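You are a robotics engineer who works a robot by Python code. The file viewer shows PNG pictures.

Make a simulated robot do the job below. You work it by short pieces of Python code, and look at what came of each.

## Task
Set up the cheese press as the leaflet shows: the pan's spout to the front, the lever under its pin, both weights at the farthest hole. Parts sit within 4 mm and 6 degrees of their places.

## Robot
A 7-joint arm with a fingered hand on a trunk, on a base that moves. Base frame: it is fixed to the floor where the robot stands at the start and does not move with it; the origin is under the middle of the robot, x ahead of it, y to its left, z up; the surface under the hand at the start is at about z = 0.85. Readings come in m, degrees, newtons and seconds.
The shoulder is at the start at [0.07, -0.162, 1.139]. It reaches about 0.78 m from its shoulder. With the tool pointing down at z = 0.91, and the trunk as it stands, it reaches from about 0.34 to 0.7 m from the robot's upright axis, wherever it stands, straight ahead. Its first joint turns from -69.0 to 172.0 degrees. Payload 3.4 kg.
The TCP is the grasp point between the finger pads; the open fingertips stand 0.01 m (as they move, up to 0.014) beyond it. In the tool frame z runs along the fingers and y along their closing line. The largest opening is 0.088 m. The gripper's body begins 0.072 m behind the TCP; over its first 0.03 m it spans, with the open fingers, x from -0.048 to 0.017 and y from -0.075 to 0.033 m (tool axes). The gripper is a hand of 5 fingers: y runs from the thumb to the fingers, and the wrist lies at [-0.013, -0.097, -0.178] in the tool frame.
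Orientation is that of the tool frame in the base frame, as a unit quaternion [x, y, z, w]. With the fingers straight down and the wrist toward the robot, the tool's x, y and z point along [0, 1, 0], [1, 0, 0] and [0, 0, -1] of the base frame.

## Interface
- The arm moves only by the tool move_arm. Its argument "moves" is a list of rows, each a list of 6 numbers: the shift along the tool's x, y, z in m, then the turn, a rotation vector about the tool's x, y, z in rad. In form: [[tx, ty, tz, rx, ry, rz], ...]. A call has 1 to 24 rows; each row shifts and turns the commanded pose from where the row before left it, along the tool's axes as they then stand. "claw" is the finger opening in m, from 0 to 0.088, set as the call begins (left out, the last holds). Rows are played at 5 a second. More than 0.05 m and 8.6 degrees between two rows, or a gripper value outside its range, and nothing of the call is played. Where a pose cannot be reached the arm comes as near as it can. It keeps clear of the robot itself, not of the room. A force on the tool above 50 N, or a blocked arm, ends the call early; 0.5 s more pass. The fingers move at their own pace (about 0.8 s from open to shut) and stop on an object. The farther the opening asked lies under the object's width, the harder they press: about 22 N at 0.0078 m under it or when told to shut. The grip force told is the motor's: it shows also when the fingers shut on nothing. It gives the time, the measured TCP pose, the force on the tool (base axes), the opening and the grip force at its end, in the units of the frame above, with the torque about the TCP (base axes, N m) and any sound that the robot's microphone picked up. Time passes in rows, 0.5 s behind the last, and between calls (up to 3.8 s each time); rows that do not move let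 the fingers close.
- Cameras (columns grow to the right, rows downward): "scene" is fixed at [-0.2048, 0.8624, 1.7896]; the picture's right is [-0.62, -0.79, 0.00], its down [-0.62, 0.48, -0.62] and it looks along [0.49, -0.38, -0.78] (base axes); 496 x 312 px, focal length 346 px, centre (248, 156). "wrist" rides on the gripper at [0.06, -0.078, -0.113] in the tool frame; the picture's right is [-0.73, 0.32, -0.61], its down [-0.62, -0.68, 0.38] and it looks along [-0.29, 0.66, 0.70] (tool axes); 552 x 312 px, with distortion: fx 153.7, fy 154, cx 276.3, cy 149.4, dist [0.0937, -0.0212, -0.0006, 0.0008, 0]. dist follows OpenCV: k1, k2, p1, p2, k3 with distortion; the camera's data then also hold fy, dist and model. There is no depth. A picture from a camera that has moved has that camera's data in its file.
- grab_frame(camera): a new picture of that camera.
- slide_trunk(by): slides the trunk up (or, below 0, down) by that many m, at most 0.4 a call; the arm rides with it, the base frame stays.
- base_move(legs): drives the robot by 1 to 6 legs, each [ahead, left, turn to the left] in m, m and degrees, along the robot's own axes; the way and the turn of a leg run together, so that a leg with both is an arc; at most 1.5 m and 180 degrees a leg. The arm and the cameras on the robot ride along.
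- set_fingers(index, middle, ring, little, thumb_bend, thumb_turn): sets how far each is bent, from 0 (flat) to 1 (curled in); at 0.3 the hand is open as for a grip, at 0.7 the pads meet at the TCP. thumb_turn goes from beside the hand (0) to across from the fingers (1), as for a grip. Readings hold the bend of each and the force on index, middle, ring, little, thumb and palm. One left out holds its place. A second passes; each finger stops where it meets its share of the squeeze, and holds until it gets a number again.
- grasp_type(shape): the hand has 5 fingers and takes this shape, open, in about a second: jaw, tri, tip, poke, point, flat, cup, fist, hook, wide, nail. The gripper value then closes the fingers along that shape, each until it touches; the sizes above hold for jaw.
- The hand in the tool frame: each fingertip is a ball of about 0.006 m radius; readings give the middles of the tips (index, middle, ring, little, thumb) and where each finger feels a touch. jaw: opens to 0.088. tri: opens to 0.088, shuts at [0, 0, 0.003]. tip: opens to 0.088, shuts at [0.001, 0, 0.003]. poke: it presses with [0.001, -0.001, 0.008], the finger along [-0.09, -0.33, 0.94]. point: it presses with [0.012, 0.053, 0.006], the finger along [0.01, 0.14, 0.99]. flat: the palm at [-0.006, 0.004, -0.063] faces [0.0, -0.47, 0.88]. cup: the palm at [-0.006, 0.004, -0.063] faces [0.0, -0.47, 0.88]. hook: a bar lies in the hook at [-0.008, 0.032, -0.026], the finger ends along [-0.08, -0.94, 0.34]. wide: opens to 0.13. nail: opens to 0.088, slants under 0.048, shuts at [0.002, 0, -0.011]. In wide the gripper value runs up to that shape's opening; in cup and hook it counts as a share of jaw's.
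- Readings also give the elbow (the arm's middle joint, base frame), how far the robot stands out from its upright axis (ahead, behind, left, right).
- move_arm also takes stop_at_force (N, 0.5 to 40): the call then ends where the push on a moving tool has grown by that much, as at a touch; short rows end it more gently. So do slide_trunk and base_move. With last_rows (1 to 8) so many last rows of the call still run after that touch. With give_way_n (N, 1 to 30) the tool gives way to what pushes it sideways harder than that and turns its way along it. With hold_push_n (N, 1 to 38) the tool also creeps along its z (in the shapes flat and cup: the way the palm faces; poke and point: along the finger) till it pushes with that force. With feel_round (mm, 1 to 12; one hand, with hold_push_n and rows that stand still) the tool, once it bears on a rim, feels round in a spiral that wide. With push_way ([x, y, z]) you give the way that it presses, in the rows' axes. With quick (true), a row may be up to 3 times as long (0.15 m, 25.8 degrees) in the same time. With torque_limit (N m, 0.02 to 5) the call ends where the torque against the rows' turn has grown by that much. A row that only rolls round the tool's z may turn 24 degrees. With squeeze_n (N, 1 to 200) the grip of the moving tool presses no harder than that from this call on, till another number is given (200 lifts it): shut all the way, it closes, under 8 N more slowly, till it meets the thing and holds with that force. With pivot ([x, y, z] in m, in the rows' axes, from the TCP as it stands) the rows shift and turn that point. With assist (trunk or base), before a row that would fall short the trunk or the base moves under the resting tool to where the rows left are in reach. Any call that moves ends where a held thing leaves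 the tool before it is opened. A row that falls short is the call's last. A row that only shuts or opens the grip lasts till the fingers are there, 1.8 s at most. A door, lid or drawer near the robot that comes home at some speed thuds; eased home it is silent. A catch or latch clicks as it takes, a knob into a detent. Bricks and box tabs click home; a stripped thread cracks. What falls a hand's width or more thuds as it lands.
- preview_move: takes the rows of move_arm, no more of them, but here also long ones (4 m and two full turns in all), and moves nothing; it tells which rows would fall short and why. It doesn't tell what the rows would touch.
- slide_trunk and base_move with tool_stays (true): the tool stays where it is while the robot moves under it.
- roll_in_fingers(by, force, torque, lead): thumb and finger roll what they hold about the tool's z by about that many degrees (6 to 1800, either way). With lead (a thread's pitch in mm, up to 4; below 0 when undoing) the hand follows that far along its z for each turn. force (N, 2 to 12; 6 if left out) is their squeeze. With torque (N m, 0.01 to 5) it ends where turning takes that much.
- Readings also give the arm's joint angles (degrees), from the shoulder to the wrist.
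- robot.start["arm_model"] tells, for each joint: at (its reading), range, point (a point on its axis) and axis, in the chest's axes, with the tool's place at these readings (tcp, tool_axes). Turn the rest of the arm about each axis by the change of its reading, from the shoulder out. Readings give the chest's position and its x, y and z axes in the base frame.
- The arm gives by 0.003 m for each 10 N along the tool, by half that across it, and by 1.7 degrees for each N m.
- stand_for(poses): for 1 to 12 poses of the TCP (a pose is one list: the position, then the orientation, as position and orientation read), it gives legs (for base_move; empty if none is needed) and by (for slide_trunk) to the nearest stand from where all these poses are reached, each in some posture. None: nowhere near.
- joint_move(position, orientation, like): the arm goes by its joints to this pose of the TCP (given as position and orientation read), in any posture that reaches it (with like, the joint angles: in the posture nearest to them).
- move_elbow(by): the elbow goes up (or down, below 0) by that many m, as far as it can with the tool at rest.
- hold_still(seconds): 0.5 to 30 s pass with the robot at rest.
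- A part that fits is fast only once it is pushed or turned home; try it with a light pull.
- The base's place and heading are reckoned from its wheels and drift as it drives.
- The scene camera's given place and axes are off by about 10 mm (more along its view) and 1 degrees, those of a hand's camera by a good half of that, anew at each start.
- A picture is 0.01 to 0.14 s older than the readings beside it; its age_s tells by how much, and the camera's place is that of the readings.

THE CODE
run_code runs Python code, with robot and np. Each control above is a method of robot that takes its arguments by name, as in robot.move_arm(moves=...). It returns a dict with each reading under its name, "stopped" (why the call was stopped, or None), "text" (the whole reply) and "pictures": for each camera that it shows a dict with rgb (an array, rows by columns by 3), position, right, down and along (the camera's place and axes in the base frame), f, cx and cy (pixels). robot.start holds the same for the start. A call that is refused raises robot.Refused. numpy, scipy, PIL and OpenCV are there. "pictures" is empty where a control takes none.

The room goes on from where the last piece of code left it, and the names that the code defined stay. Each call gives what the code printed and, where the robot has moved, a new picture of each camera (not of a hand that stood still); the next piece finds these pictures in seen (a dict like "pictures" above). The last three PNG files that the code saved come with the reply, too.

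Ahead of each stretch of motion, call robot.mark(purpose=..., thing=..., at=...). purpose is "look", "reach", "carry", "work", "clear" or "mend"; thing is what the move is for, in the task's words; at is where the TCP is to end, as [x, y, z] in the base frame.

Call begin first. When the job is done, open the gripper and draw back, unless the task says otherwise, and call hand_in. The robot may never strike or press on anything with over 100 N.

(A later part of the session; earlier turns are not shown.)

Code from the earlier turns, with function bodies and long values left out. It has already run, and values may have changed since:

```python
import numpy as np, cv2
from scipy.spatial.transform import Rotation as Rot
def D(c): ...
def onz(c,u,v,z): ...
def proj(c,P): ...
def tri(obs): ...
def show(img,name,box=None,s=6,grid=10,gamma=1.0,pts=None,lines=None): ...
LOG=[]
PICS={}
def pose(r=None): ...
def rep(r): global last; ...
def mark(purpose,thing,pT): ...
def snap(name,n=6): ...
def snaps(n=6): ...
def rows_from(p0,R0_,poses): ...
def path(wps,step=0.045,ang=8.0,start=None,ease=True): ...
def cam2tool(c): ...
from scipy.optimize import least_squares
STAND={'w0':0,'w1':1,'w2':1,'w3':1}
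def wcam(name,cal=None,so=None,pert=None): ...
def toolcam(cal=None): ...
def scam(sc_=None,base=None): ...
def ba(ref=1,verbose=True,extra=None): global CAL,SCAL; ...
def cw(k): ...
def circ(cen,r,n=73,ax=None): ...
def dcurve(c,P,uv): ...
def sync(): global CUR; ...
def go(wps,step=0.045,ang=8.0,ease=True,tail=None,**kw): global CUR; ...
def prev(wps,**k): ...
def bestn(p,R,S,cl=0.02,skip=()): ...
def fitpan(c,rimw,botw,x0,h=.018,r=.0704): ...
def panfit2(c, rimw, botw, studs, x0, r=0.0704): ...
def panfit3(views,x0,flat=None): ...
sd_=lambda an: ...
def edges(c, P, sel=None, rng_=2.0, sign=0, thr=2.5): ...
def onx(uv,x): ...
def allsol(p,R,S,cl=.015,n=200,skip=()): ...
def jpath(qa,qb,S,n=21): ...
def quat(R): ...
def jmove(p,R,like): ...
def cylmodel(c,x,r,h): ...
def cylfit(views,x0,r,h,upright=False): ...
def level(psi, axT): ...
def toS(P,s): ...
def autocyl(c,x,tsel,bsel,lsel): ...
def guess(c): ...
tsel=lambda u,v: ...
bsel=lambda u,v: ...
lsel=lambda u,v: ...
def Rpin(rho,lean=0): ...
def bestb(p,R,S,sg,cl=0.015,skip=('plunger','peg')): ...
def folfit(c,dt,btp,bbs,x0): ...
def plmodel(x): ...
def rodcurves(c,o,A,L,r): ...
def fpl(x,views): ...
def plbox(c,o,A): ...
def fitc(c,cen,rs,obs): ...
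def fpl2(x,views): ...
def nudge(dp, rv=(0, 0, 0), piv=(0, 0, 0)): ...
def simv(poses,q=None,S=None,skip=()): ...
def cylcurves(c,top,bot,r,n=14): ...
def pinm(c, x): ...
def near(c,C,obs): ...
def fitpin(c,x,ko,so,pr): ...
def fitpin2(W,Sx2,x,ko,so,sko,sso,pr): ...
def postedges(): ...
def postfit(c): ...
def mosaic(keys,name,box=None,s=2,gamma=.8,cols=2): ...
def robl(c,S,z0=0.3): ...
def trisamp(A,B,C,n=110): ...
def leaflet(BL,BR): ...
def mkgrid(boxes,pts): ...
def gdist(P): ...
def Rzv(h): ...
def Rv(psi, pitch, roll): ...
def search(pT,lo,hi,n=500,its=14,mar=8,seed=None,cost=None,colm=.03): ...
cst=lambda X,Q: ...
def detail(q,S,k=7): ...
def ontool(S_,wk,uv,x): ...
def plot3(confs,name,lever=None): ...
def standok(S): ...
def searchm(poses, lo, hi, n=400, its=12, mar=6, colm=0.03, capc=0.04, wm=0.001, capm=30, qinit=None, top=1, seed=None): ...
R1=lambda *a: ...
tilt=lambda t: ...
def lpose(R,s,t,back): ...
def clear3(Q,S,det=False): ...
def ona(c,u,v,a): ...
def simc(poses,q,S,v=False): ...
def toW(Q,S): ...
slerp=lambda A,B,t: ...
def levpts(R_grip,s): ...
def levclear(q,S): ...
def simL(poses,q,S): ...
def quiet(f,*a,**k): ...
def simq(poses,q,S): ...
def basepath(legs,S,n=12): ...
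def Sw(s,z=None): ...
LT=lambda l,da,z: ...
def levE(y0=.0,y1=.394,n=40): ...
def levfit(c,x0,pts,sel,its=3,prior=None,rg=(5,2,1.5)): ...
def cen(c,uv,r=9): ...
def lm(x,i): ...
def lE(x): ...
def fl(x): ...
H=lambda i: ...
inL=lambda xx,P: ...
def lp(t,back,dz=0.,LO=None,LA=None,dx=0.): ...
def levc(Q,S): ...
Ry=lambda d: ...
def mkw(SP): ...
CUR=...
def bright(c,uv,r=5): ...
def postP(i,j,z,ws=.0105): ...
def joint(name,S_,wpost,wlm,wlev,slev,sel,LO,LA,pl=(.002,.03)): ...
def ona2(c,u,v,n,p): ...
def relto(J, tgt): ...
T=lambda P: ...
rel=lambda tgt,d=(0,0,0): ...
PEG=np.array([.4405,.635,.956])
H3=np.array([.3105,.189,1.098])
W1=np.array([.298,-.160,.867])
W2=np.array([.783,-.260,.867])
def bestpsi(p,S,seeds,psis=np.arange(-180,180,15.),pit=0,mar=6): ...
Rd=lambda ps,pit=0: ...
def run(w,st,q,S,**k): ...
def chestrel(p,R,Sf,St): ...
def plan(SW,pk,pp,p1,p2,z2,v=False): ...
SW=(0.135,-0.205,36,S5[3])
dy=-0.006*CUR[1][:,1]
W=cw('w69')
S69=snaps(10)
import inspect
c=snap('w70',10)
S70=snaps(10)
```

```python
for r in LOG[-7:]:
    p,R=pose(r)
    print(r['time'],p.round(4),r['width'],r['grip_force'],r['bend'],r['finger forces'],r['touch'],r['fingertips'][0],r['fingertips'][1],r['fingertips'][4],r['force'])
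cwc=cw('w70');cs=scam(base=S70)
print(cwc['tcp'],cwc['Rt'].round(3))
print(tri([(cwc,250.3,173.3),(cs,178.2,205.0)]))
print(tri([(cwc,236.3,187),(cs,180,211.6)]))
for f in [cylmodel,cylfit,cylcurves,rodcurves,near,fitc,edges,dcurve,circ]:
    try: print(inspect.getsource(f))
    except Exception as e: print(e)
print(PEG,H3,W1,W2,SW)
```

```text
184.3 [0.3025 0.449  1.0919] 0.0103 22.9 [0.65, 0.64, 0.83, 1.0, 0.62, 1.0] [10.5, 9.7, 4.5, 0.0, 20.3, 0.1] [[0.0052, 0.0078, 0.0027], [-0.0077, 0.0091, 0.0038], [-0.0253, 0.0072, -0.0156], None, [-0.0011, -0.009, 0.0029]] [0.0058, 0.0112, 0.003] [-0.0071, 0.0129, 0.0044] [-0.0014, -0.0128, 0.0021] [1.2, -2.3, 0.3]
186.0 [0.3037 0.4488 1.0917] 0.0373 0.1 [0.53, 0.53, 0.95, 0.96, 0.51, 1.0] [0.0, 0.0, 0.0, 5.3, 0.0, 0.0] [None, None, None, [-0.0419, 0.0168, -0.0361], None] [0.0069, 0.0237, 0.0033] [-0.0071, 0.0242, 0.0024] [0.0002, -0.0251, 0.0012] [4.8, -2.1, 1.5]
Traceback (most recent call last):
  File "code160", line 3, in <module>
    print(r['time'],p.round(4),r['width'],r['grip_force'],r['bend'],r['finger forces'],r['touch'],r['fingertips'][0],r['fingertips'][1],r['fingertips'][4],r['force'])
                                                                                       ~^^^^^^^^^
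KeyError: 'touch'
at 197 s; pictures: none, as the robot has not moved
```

```python
for r in LOG[-5:]:
    p,R=pose(r)
    print(r['time'],p.round(4),r['width'],r['grip_force'],r['bend'],r['finger forces'],r.get('touch'),r['fingertips'][0],r['fingertips'][1],r['fingertips'][4],r['force'])
cwc=cw('w70');cs=scam(base=S70)
print(cwc['tcp'],cwc['Rt'].round(3))
print(tri([(cwc,250.3,173.3),(cs,178.2,205.0)]))
print(tri([(cwc,236.3,187),(cs,180,211.6)]))
print(PEG,H3,W1,W2,SW)
```

```text
187.7 [0.3035 0.4444 1.1424] 0.0372 0.2 [0.53, 0.53, 0.95, 0.96, 0.51, 1.0] [0.1, 0.1, 0.1, 0.0, 0.0, 0.1] None [0.0069, 0.0237, 0.0033] [-0.0071, 0.0242, 0.0024] [0.0002, -0.0251, 0.0012] [-0.4, -0.4, -0.3]
190.8 [0.428  0.6381 0.9921] 0.026 0.1 [0.58, 0.57, 0.95, 0.96, 0.58, 1.0] [0.1, 0.0, 0.0, 0.0, 0.0, 0.1] None [0.007, 0.0199, 0.0027] [-0.0073, 0.02, 0.0028] [-0.0004, -0.0208, 0.0032] [0.0, -0.4, -0.7]
192.0 [0.4303 0.6307 0.9464] 0.026 0.0 [0.58, 0.57, 0.95, 0.96, 0.58, 1.0] [0.1, 0.1, 0.0, 0.0, 0.0, 0.1] None [0.007, 0.0199, 0.0027] [-0.0073, 0.02, 0.0028] [-0.0004, -0.0208, 0.0032] [-0.3, 0.1, 0.3]
194.2 [0.4307 0.6303 0.9464] 0.0 9.3 [0.71, 0.71, 1.0, 1.0, 0.71, 1.0] [4.9, 4.7, 0.0, 0.0, 5.4, 0.0] [[0.0038, 0.006, -0.002], [-0.0039, 0.0077, -0.0001], None, None, [0.001, 0.0028, 0.0011]] [0.0071, 0.0024, 0.0014] [-0.0089, 0.0049, 0.0031] [-0.001, 0.0001, 0.0015] [0.6, -0.5, 0.2]
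197.2 [0.432  0.6259 0.9905] 0.0 9.4 [0.71, 0.71, 1.0, 1.0, 0.72, 1.0] [0.4, 3.9, 0.1, 0.0, 0.0, 0.0] [[0.0029, 0.0104, -0.0075], [-0.0035, 0.009, -0.0007], None, None, None] [0.0071, 0.0024, 0.0014] [-0.0077, 0.0034, 0.002] [0.0002, 0.0007, 0.0001] [0.5, -0.4, -0.9]
[0.44081859 0.62666837 0.98874771] [[-0.965 -0.261 -0.   ]
 [-0.261  0.965 -0.006]
 [ 0.002 -0.006 -1.   ]]
(array([0.43404118, 0.63719666, 0.931061  ]), [array([0.8, 0.3]), array([0.3, 0.2])])
(array([0.44082153, 0.63490269, 0.88243296]), [array([0.4, 0.1]), array([0.2, 0.1])])
[0.4405 0.635  0.956 ] [0.3105 0.189  1.098 ] [ 0.298 -0.16   0.867] [ 0.783 -0.26   0.867] (0.135, -0.205, 36, np.float64(1.438))
at 197 s; pictures: none, as the robot has not moved
```

```python
def pegcurves(c,x,rc=0.016,rr=0.0035):
    A=Rot.from_rotvec([x[3],x[4],0]).as_matrix();o=np.array(x[:3]);ax=A[:,2]
    col=cylcurves(c,o,o-0.004*ax,rc)
    rod=cylcurves(c,o+0.065*ax,o,rr,27)
    stub=cylcurves(c,o-0.004*ax,o-0.028*ax,rr)
    return col,rod,stub,ax
x0=np.array([0.4340,0.6372,0.931,0.02,0.08])
col,rod,stub,ax=pegcurves(cwc,x0)
show(cwc['f32'],'a.png',box=(225,145,295,200),s=14,gamma=.8,lines=[proj(cwc,l) for l in col+rod+stub])
col,rod,stub,ax=pegcurves(cs,x0)
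show(cs['f32'],'b.png',box=(160,180,200,220),s=22,gamma=.8,lines=[proj(cs,l) for l in col+rod+stub])
show(cs['f32'],'c.png',box=(160,180,200,220),s=22,gamma=.8)
print(cwc['position'],cs['position'])
```

```text
[0.40842867 0.53033299 1.09898178] [-0.05761084  0.8886805   1.79899337]
at 197 s; pictures: a.png, b.png, c.png
```

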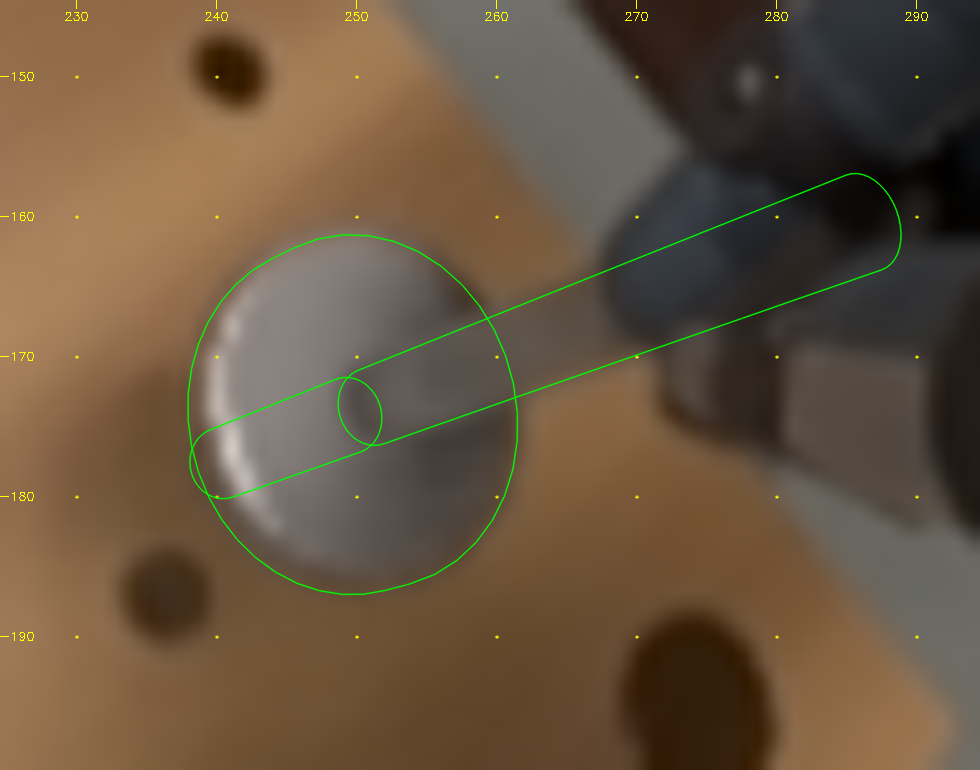

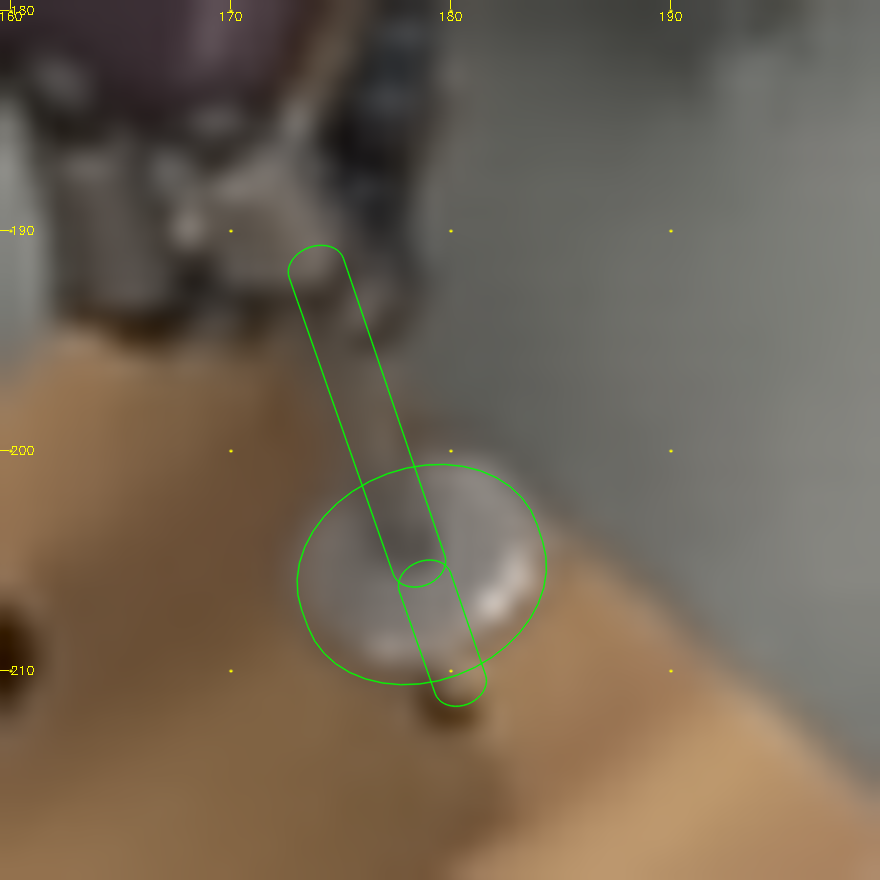

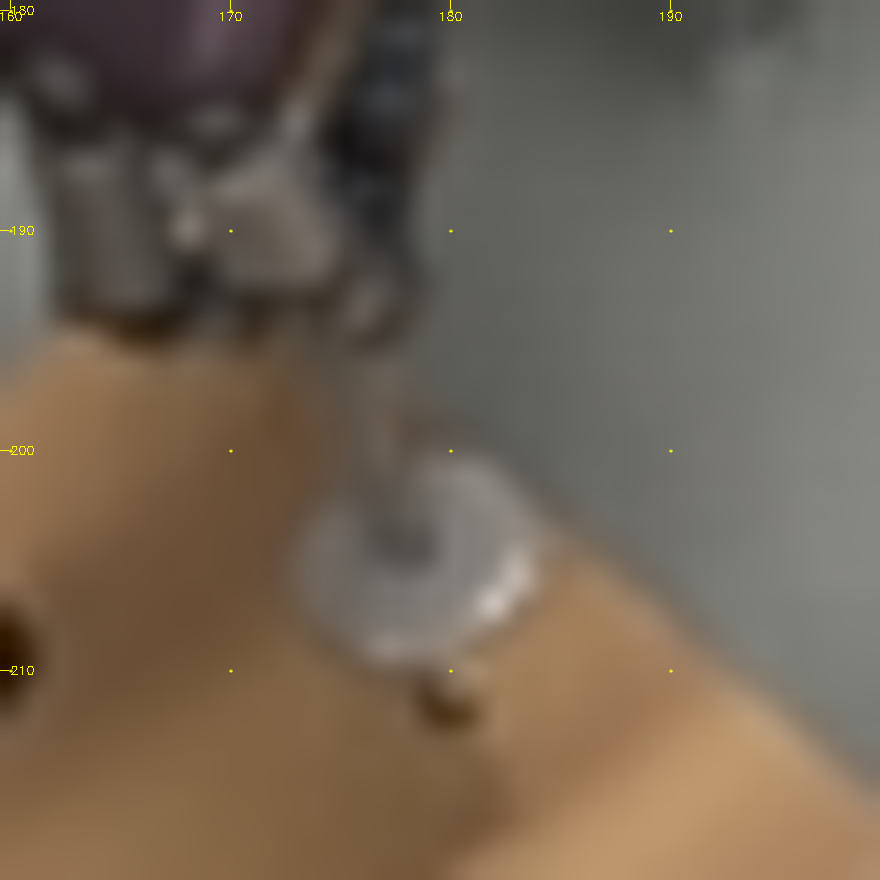

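```python
def pegfit(views,x0,grip=None,rc=None,it=3,rodsel=(11,24),verbose=True):
    x=np.r_[x0[:5],0.0155 if rc is None else rc]
    for _ in range(it):
        obs=[]
        for c,wt,rs in views:
            col,rod,stub,ax=pegcurves(c,x,x[5])
            oc=edges(c,col[2],rng_=1.8,thr=6)+edges(c,col[3],rng_=1.8,thr=6)
            orr=[edges(c,rod[i],sel=range(*rs),rng_=1.5,thr=4) for i in (0,1)] if rs else [[],[]]
            obs.append((oc,orr))
        def f(x):
            out=[]
            for (c,wt,rs),(oc,orr) in zip(views,obs):
                col,rod,stub,ax=pegcurves(c,x,x[5])
                out.append(wt*near(c,col,oc))
                for i in (0,1):
                    if orr[i]: out.append(wt*dcurve(c,rod[i],orr[i]))
            if grip is not None:
                d=grip[0]-x[:3];d=d-ax*(d@ax);out.append(d/grip[1])
            if rc is not None: out.append([(x[5]-rc)/.0001])
            return np.concatenate(out)
        o=least_squares(f,x,x_scale=[.001]*3+[.01]*2+[.001],loss='soft_l1',f_scale=.4);x=o.x
    ax=Rot.from_rotvec([x[3],x[4],0]).as_matrix()[:,2]
    if verbose: print('collar',x[:3].round(4),'ax',ax.round(3),'tilt %.1f'%np.degrees(np.arccos(ax[2])),'rc %.4f'%x[5],'tip',(x[:3]-.028*ax).round(4),'rms %.2f'%o.fun.std())
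    return x,ax,obs
G=cwc['tcp']+cwc['Rt']@np.array([-0.0003,0.0097,-0.004]);print(G)
x,ax,obs=pegfit([(cwc,1,(10,24)),(cs,1,None)],x0)
x,ax,obs=pegfit([(cwc,1,(10,24))],x0,grip=(G,.001),rc=.015)
x,ax,obs=pegfit([(cwc,1,(10,24))],x0,grip=(G,.001),rc=.016)
x,ax,obs=pegfit([(cwc,1,(10,24)),(cs,1,None)],x0,grip=(G,.001))
col,rod,stub,ax=pegcurves(cwc,x,x[5])
show(cwc['f32'],'a.png',box=(225,145,295,200),s=14,gamma=.8,lines=[proj(cwc,l) for l in col+rod+stub],pts=obs[0][0]+obs[0][1][0]+obs[0][1][1])
col,rod,stub,ax=pegcurves(cs,x,x[5])
show(cs['f32'],'b.png',box=(160,180,200,220),s=22,gamma=.8,lines=[proj(cs,l) for l in col+rod+stub],pts=obs[1][0])
hc=cen(cwc,(236.3,187),7)[0];print(hc,onz(cwc,*hc,0.885),onz(cwc,*hc,0.883),onz(cs,180,211.6,.885))
```

```text
[0.43857481 0.63613411 0.99269045]
collar [0.434  0.6367 0.9345] ax [0.084 0.005 0.996] tilt 4.8 rc 0.0152 tip [0.4316 0.6365 0.9066] rms 0.45
collar [0.433  0.6328 0.9408] ax [0.1   0.068 0.993] tilt 7.0 rc 0.0150 tip [0.4302 0.6309 0.913 ] rms 0.43
collar [0.4352 0.6418 0.9263] ax [ 0.052 -0.082  0.995] tilt 5.5 rc 0.0160 tip [0.4337 0.6441 0.8984] rms 0.51
collar [0.434  0.6366 0.9345] ax [ 0.079 -0.007  0.997] tilt 4.5 rc 0.0152 tip [0.4318 0.6368 0.9066] rms 0.43
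[237.78787879 185.51515152] [0.43987232 0.63646186 0.885     ] [0.44016621 0.6374538  0.883     ] [0.44003936 0.63582208 0.885     ]
at 197 s; pictures: a.png, b.png
```

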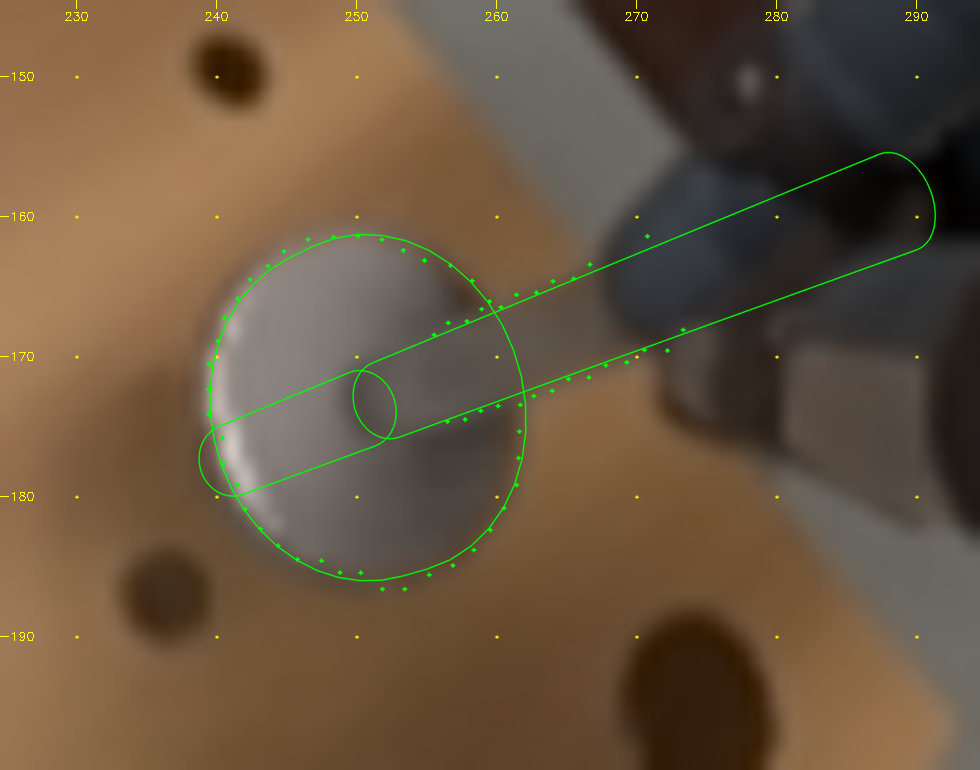

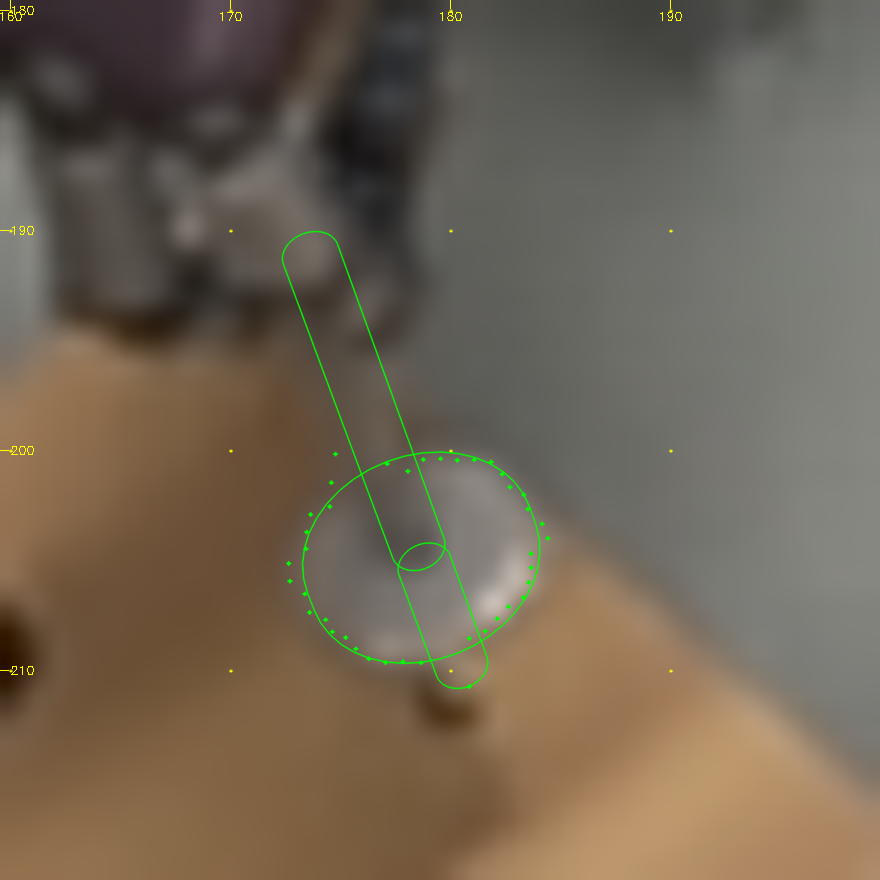

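```python
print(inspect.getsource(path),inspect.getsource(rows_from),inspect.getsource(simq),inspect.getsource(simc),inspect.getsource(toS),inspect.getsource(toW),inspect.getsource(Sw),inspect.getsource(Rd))
print([ (j['at'],j['range']) for j in robot.start['arm_model']['joints']] if 'joints' in robot.start['arm_model'] else robot.start['arm_model'])
print(CUR[0],cwc['tcp'],cam2tool(PICS['w70'])[0])
tipT=cwc['Rt'].T@(np.array([0.4318,0.6367,0.9062])-cwc['tcp']);print(tipT)
P1=nudge(np.array([0.4406,0.6350,0.8925])-[0.4318,0.6367,0.9062],(-0.3,-4.6,0),tipT)
P2=(P1[0]+[0,0,-0.03],P1[1])
rows,ps=path([P1,P2],0.01,3,start=CUR)
print(robot.preview_move(moves=rows)['text'])
```

```text
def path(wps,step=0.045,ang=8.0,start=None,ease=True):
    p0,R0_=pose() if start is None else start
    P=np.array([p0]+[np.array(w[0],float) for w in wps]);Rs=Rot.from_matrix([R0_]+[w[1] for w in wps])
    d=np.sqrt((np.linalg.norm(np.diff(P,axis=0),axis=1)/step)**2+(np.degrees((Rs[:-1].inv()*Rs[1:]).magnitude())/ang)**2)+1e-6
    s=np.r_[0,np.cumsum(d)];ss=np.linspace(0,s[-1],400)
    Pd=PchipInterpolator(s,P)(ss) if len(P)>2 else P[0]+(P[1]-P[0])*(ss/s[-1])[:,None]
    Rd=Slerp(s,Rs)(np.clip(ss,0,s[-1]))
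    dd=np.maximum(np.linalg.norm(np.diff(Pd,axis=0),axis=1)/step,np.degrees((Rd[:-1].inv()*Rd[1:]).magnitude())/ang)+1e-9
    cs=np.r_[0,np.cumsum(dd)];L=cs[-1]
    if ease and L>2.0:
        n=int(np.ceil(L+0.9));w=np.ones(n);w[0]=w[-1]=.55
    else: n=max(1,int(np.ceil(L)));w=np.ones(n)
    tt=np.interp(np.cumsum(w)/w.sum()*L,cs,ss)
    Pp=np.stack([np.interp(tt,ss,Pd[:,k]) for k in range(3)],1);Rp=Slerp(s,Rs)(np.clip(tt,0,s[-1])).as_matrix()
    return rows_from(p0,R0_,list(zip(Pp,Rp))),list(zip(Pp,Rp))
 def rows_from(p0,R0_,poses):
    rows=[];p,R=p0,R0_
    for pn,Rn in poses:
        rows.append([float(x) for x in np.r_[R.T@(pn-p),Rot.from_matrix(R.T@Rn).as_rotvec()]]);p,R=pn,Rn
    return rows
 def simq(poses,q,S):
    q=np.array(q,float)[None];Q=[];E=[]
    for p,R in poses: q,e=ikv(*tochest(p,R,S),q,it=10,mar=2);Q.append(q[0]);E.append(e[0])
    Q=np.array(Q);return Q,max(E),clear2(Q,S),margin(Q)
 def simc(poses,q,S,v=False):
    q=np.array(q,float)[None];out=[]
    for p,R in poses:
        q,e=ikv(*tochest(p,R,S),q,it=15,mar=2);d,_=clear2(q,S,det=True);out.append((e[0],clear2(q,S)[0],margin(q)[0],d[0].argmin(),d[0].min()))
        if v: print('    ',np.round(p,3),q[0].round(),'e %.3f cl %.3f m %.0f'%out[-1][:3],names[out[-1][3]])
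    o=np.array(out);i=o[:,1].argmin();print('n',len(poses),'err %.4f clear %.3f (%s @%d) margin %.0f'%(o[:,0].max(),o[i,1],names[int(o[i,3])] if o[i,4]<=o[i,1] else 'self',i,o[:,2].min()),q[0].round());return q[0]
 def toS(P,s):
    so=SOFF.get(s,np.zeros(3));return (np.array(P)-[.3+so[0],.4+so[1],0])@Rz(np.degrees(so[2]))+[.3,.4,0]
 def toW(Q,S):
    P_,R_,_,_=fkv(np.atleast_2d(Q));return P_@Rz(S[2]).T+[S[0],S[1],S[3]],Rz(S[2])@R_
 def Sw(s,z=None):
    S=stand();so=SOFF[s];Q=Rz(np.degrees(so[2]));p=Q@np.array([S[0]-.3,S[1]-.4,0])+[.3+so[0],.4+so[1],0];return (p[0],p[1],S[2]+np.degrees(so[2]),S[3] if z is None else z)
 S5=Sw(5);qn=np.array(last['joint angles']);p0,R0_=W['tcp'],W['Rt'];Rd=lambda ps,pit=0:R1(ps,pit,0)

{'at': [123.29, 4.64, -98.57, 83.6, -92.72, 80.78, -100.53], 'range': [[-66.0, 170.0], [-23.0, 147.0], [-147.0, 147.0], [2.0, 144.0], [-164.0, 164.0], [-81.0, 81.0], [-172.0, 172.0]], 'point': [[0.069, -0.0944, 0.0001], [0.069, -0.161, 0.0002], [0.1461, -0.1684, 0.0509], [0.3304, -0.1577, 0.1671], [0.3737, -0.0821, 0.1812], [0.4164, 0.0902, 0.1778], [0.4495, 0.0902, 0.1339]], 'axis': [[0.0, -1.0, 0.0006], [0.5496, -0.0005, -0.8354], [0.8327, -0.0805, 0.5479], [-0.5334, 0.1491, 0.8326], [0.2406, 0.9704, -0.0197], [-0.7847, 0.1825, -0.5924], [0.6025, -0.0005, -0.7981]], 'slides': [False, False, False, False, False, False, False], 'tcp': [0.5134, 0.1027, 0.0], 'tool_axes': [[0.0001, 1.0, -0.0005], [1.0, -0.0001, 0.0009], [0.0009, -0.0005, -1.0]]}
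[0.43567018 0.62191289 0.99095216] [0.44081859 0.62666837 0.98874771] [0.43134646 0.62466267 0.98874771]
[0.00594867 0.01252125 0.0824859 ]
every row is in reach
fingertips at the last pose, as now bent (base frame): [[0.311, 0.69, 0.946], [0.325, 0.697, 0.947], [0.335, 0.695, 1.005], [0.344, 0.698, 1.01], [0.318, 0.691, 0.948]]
at 197 s; pictures: scene, wrist
```

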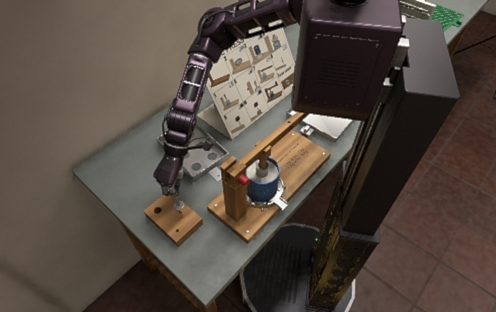

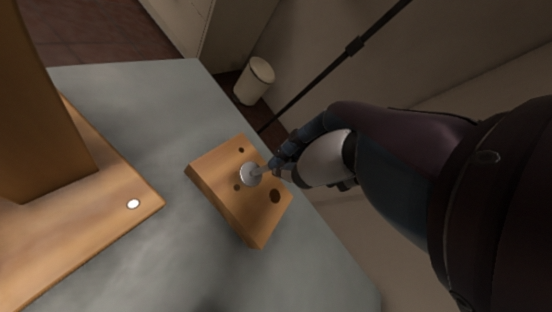

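```python
mark('mend','peg, back into its rack hole for a sure grip',P2[0])
r=go([P1],step=0.006,ang=2.0)
print(r.get('touch'))
c=snap('w71',10);STAND['w71']=5;cwc=cw('w71');S71=snaps(10);cs=scam(base=S71)
def pegcurves(c,x,rc=0.015,rr=0.004):
    A=Rot.from_rotvec([x[3],x[4],0]).as_matrix();o=np.array(x[:3]);ax=A[:,2]
    return cylcurves(c,o,o-0.004*ax,rc),cylcurves(c,o+0.065*ax,o,rr,27),cylcurves(c,o-0.004*ax,o-0.028*ax,rr),ax
c70=cw('w70');colT=c70['Rt'].T@(np.array([0.4340,0.6366,0.9342])-c70['tcp']);axT=c70['Rt'].T@np.array([.08,-.005,.997])
def pegx(c):
    a=c['Rt']@axT;return np.r_[c['tcp']+c['Rt']@colT,-a[1],a[0]]
xp=pegx(cwc);print('pred',xp.round(4),cwc['tcp'])
G=cwc['tcp']+cwc['Rt']@np.array([-0.0003,0.0097,-0.004])
x,ax,obs=pegfit([(cwc,1,(10,22)),(cs,1,None)],xp,grip=(G,.001),rc=.0152)
col,rod,stub,ax=pegcurves(cwc,x,x[5]);HR=np.array([0.4406,0.6350,0.884])
show(cwc['f32'],'a.png',box=(225,145,295,200),s=14,gamma=.8,lines=[proj(cwc,l) for l in col+rod+stub+[circ(HR,.0045)]],pts=obs[0][0]+obs[0][1][0]+obs[0][1][1])
col,rod,stub,ax=pegcurves(cs,x,x[5])
show(cs['f32'],'b.png',box=(160,180,200,220),s=22,gamma=.8,lines=[proj(cs,l) for l in col+rod+stub+[circ(HR,.0045)]],pts=obs[1][0])
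show(cs['f32'],'c.png',box=(160,180,200,220),s=22,gamma=.8)
```

```text
t 198.4 stop None p [0.4337 0.6239 0.9781] psi 105.0 z [ 0.08  -0.    -0.997] F [ 0.1 -0.1 -1.1] T [-0.01 -0.04  0.02] w 0.0 gf 9.2
   q [61.6, 11.4, -110.5, 85.3, 42.8, -30.9, 21.6] S [ 0.142  0.321 29.323  1.44 ] ff [0.4, 3.8, 0.0, 0.1, 0.0, 0.1]
    ['touch: [[0.0035, 0.0101, -0.0072], [-0.0042, 0.0071, 0.0], -, -, -]', "joints allow a turn about the tool's z of: [70.0, -10.0]"]
   err mm [-4.1  3.2  0.3] deg 0.3
[[0.0035, 0.0101, -0.0072], [-0.0042, 0.0071, 0.0], None, None, None]
pred [4.389e-01 6.337e-01 9.233e-01 4.100e-03 2.000e-04] [0.44137255 0.62383519 0.97826358]
collar [0.4377 0.6346 0.9231] ax [ 0.019 -0.02   1.   ] tilt 1.6 rc 0.0152 tip [0.4371 0.6352 0.8951] rms 0.37
at 198 s; pictures: scene, wrist, a.png, b.png, c.png
```

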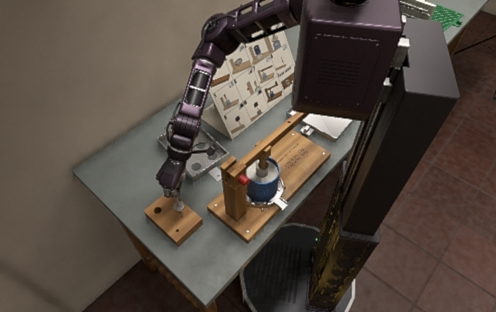

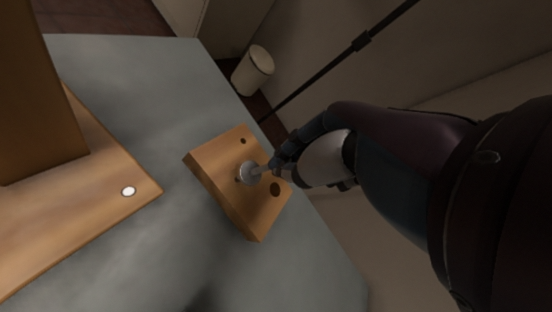

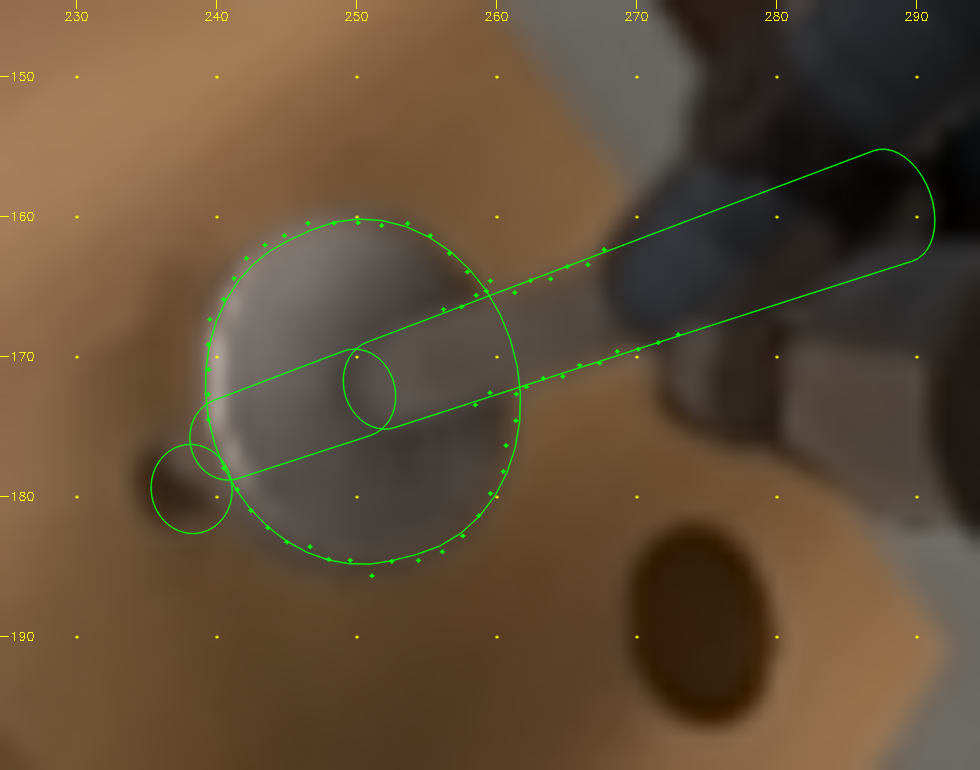

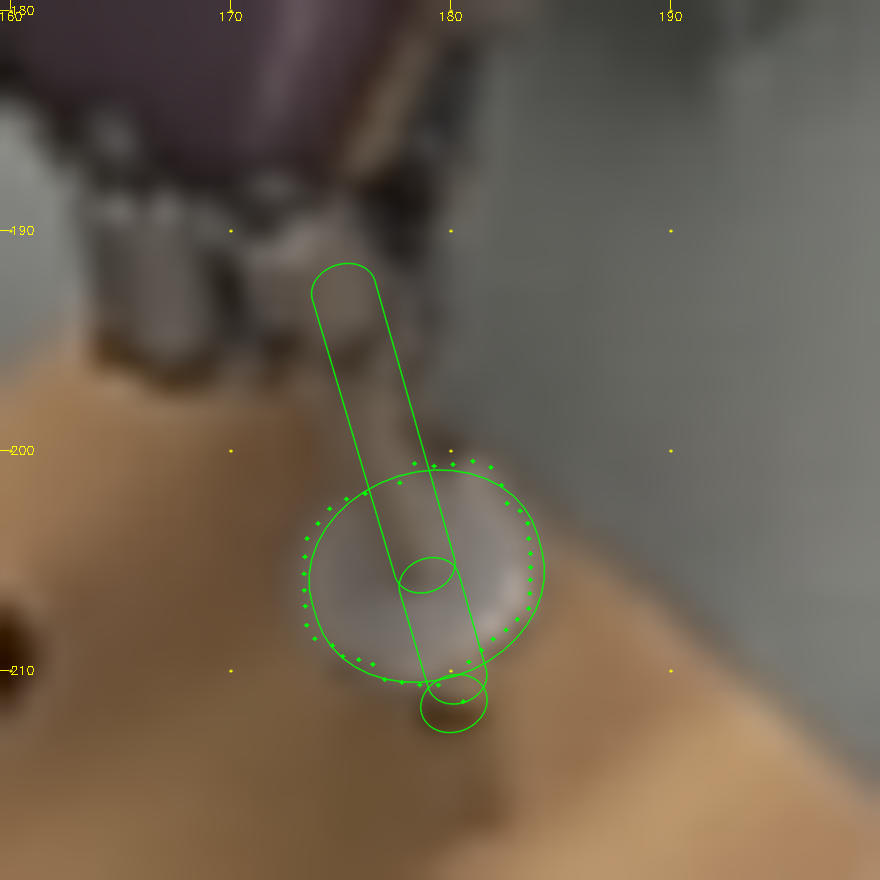

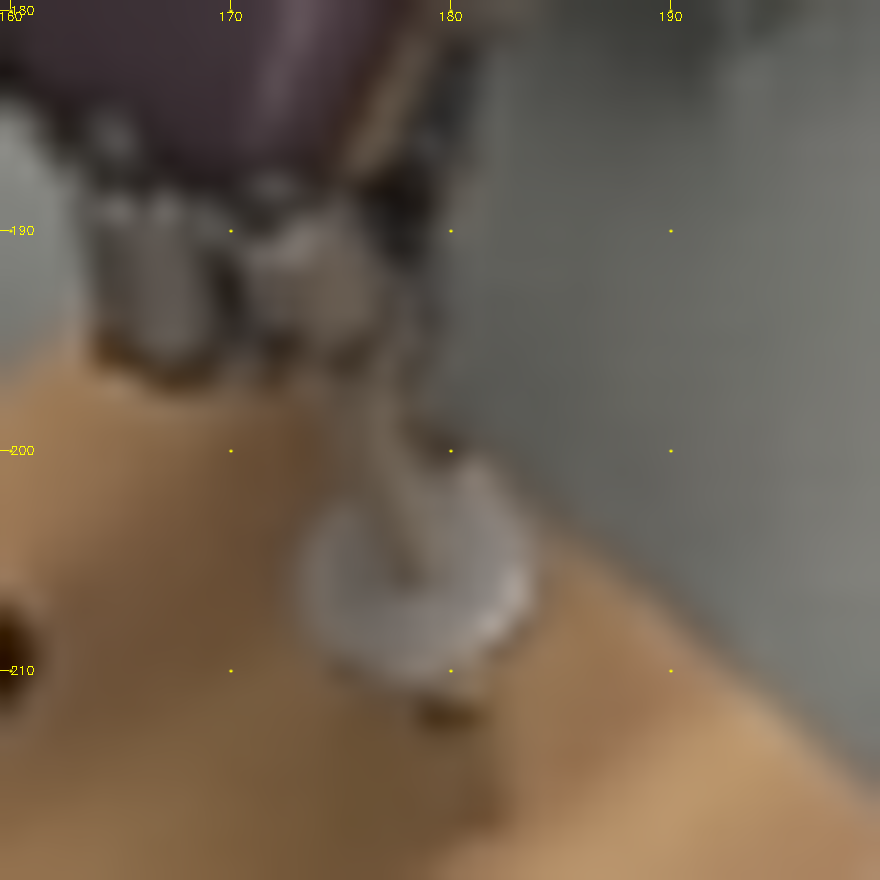

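```python
r=go([nudge((0.0035,-0.0006,-0.004))],step=0.003)
c=snap('w72',10);STAND['w72']=5;cwc=cw('w72');S72=snaps(10);cs=scam(base=S72)
c71=cw('w71');colT=c71['Rt'].T@(x[:3]-c71['tcp']);axT=c71['Rt'].T@ax
xp=pegx(cwc);print('pred',xp.round(4),cwc['tcp'])
G=cwc['tcp']+cwc['Rt']@np.array([-0.0003,0.0097,-0.004])
x,ax,obs=pegfit([(cwc,1,(10,22)),(cs,1,None)],xp,grip=(G,.001),rc=.0152)
col,rod,stub,ax=pegcurves(cwc,x,x[5]);HR=np.array([0.4406,0.6350,0.884])
show(cwc['f32'],'a.png',box=(225,155,275,195),s=20,gamma=.7,lines=[proj(cwc,l) for l in col+rod+stub+[circ(HR,.0045)]])
show(cwc['f32'],'b.png',box=(225,155,275,195),s=20,gamma=.7)
show(cs['f32'],'c.png',box=(160,180,200,220),s=22,gamma=.8)
```

```text
t 199.0 stop None p [0.436  0.6224 0.9745] psi 105.2 z [ 0.08  -0.    -0.997] F [ 0.6  0.3 -1. ] T [-0.01  0.    0.01] w 0.0 gf 8.7
   q [61.7, 11.1, -110.9, 84.0, 43.7, -29.8, 20.7] S [ 0.142  0.321 29.323  1.44 ] ff [0.4, 3.7, 0.1, 0.0, 0.0, 0.1]
    ['touch: [[0.0028, 0.0098, -0.0066], [-0.0046, 0.0082, -0.0012], -, -, -]', "joints allow a turn about the tool's z of: [70.0, -10.0]"]
   err mm [-5.3  2.4  0.7] deg 0.3
pred [0.442  0.6355 0.9191 0.0191 0.0171] [0.44562067 0.62472102 0.97430688]
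collar [0.442  0.6363 0.9187] ax [ 0.018 -0.035  0.999] tilt 2.3 rc 0.0152 tip [0.4415 0.6372 0.8907] rms 0.31
at 199 s; pictures: scene, wrist, a.png, b.png, c.png
```

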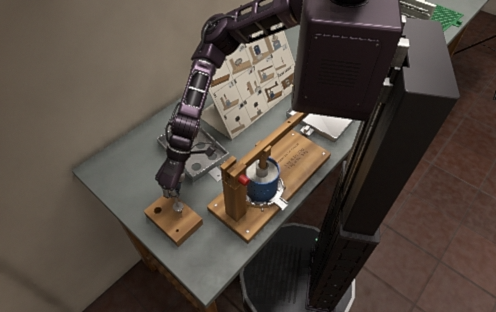

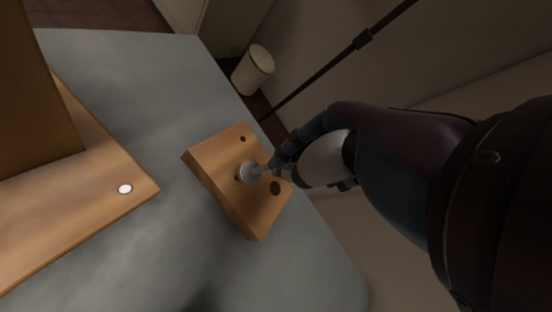

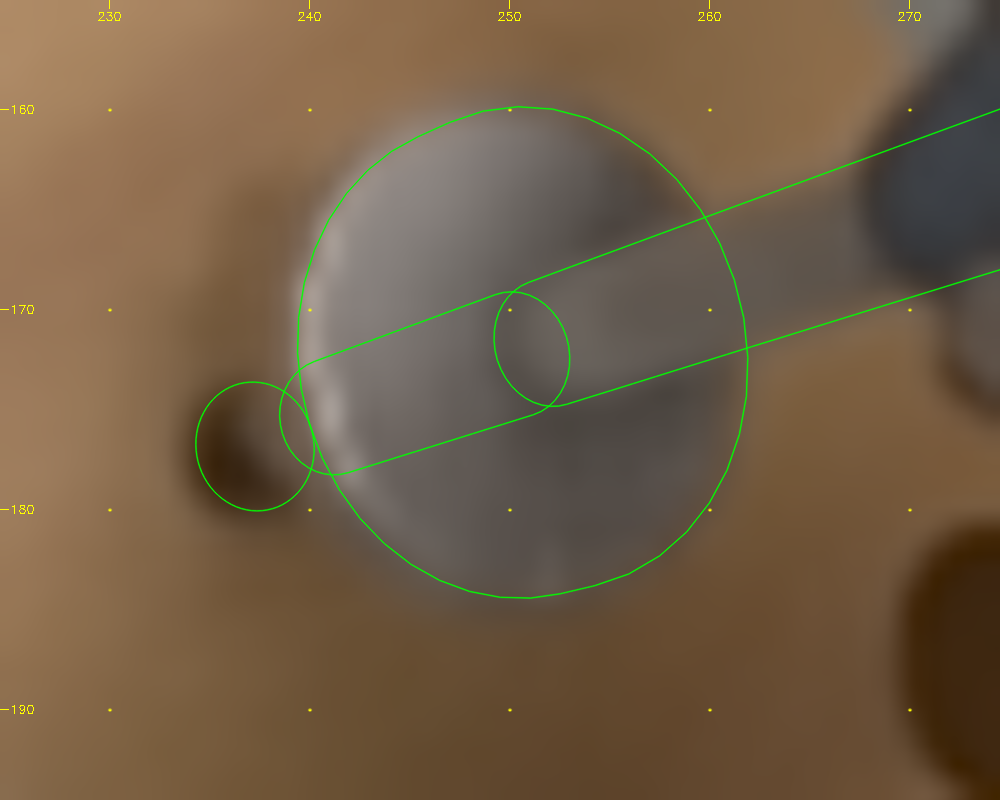

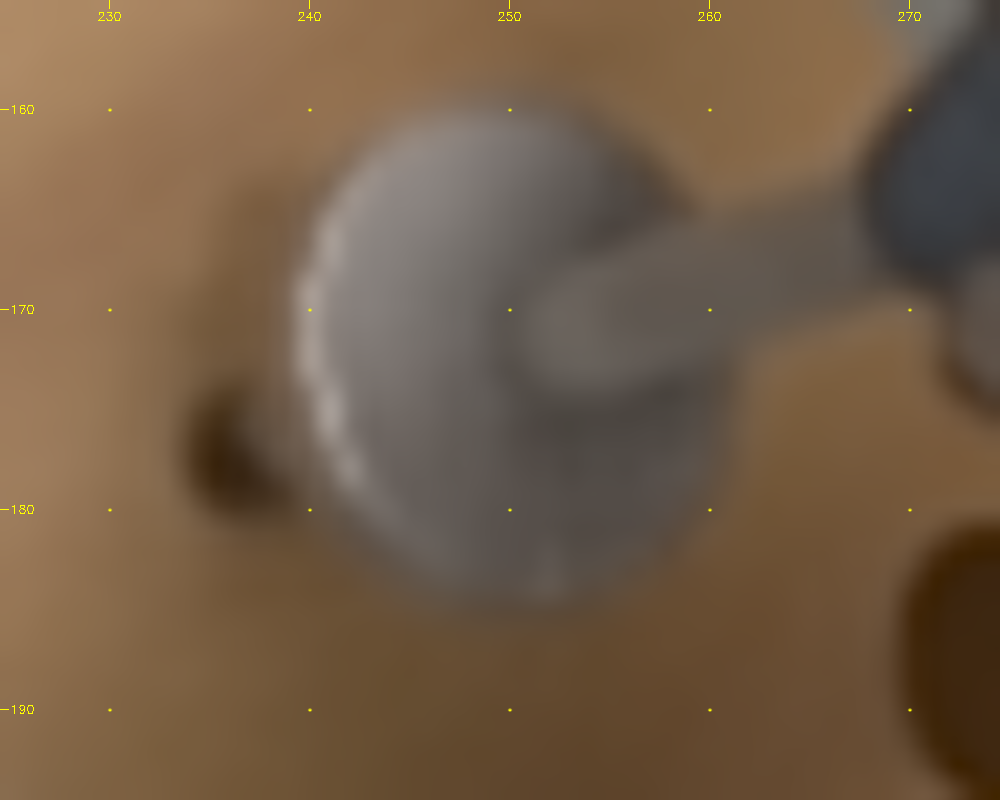

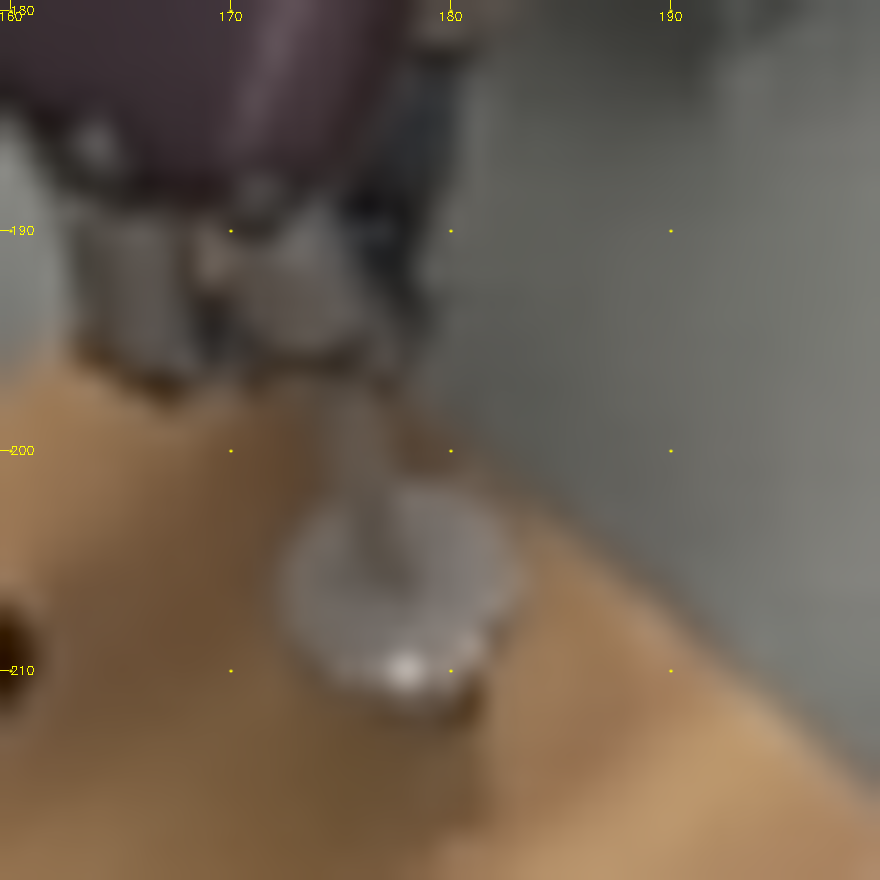

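```python
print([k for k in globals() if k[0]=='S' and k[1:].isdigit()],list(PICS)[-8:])
def colfit(c,z,xy0,rc=.0152,tilt=(0,0)):
    x=np.r_[xy0,z,tilt]
    for _ in range(4):
        col=pegcurves(c,x,rc)[0];oc=edges(c,col[2],rng_=1.8,thr=6)+edges(c,col[3],rng_=1.8,thr=6)
        o=least_squares(lambda y:near(c,pegcurves(c,np.r_[y,z,tilt],rc)[0],oc),x[:2],x_scale=.001,loss='soft_l1',f_scale=.4);x[:2]=o.x
    return x[:3].round(4),round(o.fun.std(),2),proj(c,x[:3]).round(2)
c0=scam();print(colfit(c0,0.889,(.4405,.635)))
for k in ('w66','w67','w68'):
    if k in PICS:
        c=cw(k);print(k,c['tcp'].round(4),colfit(c,.889,(.4405,.635)))
print('now',colfit(cs,.9187,x[:2]),colfit(cwc,.9187,x[:2]))
show(c0['f32'],'a.png',box=(160,180,200,220),s=22,gamma=.8,lines=[proj(c0,l) for l in pegcurves(c0,np.r_[colfit(c0,0.889,(.4405,.635))[0],0,0])[0]])
for k in ('w69','w70','w71','w72'):
    c=cw(k);print(k,[ (cen(c,proj(c,P)[0],9)[0]).round(2) for P in ([.4406,.635,.884],)])
c=cw('w70')
hs=[onz(c,*cen(c,uv,9)[0],.885) for uv in ((241,149.5),(274.3,195.5))];print(hs)
for k in ('w71','w72'):
    c=cw(k);print(k,[(onz(c,*cen(c,proj(c,P)[0],9)[0],.885)-P).round(4) for P in hs])
```

```text
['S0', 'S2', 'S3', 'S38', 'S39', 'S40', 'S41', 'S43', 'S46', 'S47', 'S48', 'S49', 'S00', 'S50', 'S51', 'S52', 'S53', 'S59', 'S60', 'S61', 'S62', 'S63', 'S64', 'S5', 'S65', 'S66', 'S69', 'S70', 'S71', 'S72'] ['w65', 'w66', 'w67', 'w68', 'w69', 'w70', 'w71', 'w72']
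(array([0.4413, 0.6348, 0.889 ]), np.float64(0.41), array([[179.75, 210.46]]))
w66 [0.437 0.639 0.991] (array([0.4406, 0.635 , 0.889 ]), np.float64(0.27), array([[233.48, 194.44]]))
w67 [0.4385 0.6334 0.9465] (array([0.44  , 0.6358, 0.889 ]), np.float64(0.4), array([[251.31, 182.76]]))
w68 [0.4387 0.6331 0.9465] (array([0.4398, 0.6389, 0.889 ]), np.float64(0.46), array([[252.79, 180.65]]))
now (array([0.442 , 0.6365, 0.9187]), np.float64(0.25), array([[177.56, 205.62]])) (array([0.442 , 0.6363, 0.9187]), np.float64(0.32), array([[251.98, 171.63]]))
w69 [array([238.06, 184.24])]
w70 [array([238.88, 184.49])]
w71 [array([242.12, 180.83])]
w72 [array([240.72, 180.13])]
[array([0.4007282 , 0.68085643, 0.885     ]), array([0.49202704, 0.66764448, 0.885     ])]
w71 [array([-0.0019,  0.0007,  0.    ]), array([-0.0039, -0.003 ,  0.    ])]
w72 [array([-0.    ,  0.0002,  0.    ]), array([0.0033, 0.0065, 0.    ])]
at 199 s; pictures: a.png
```

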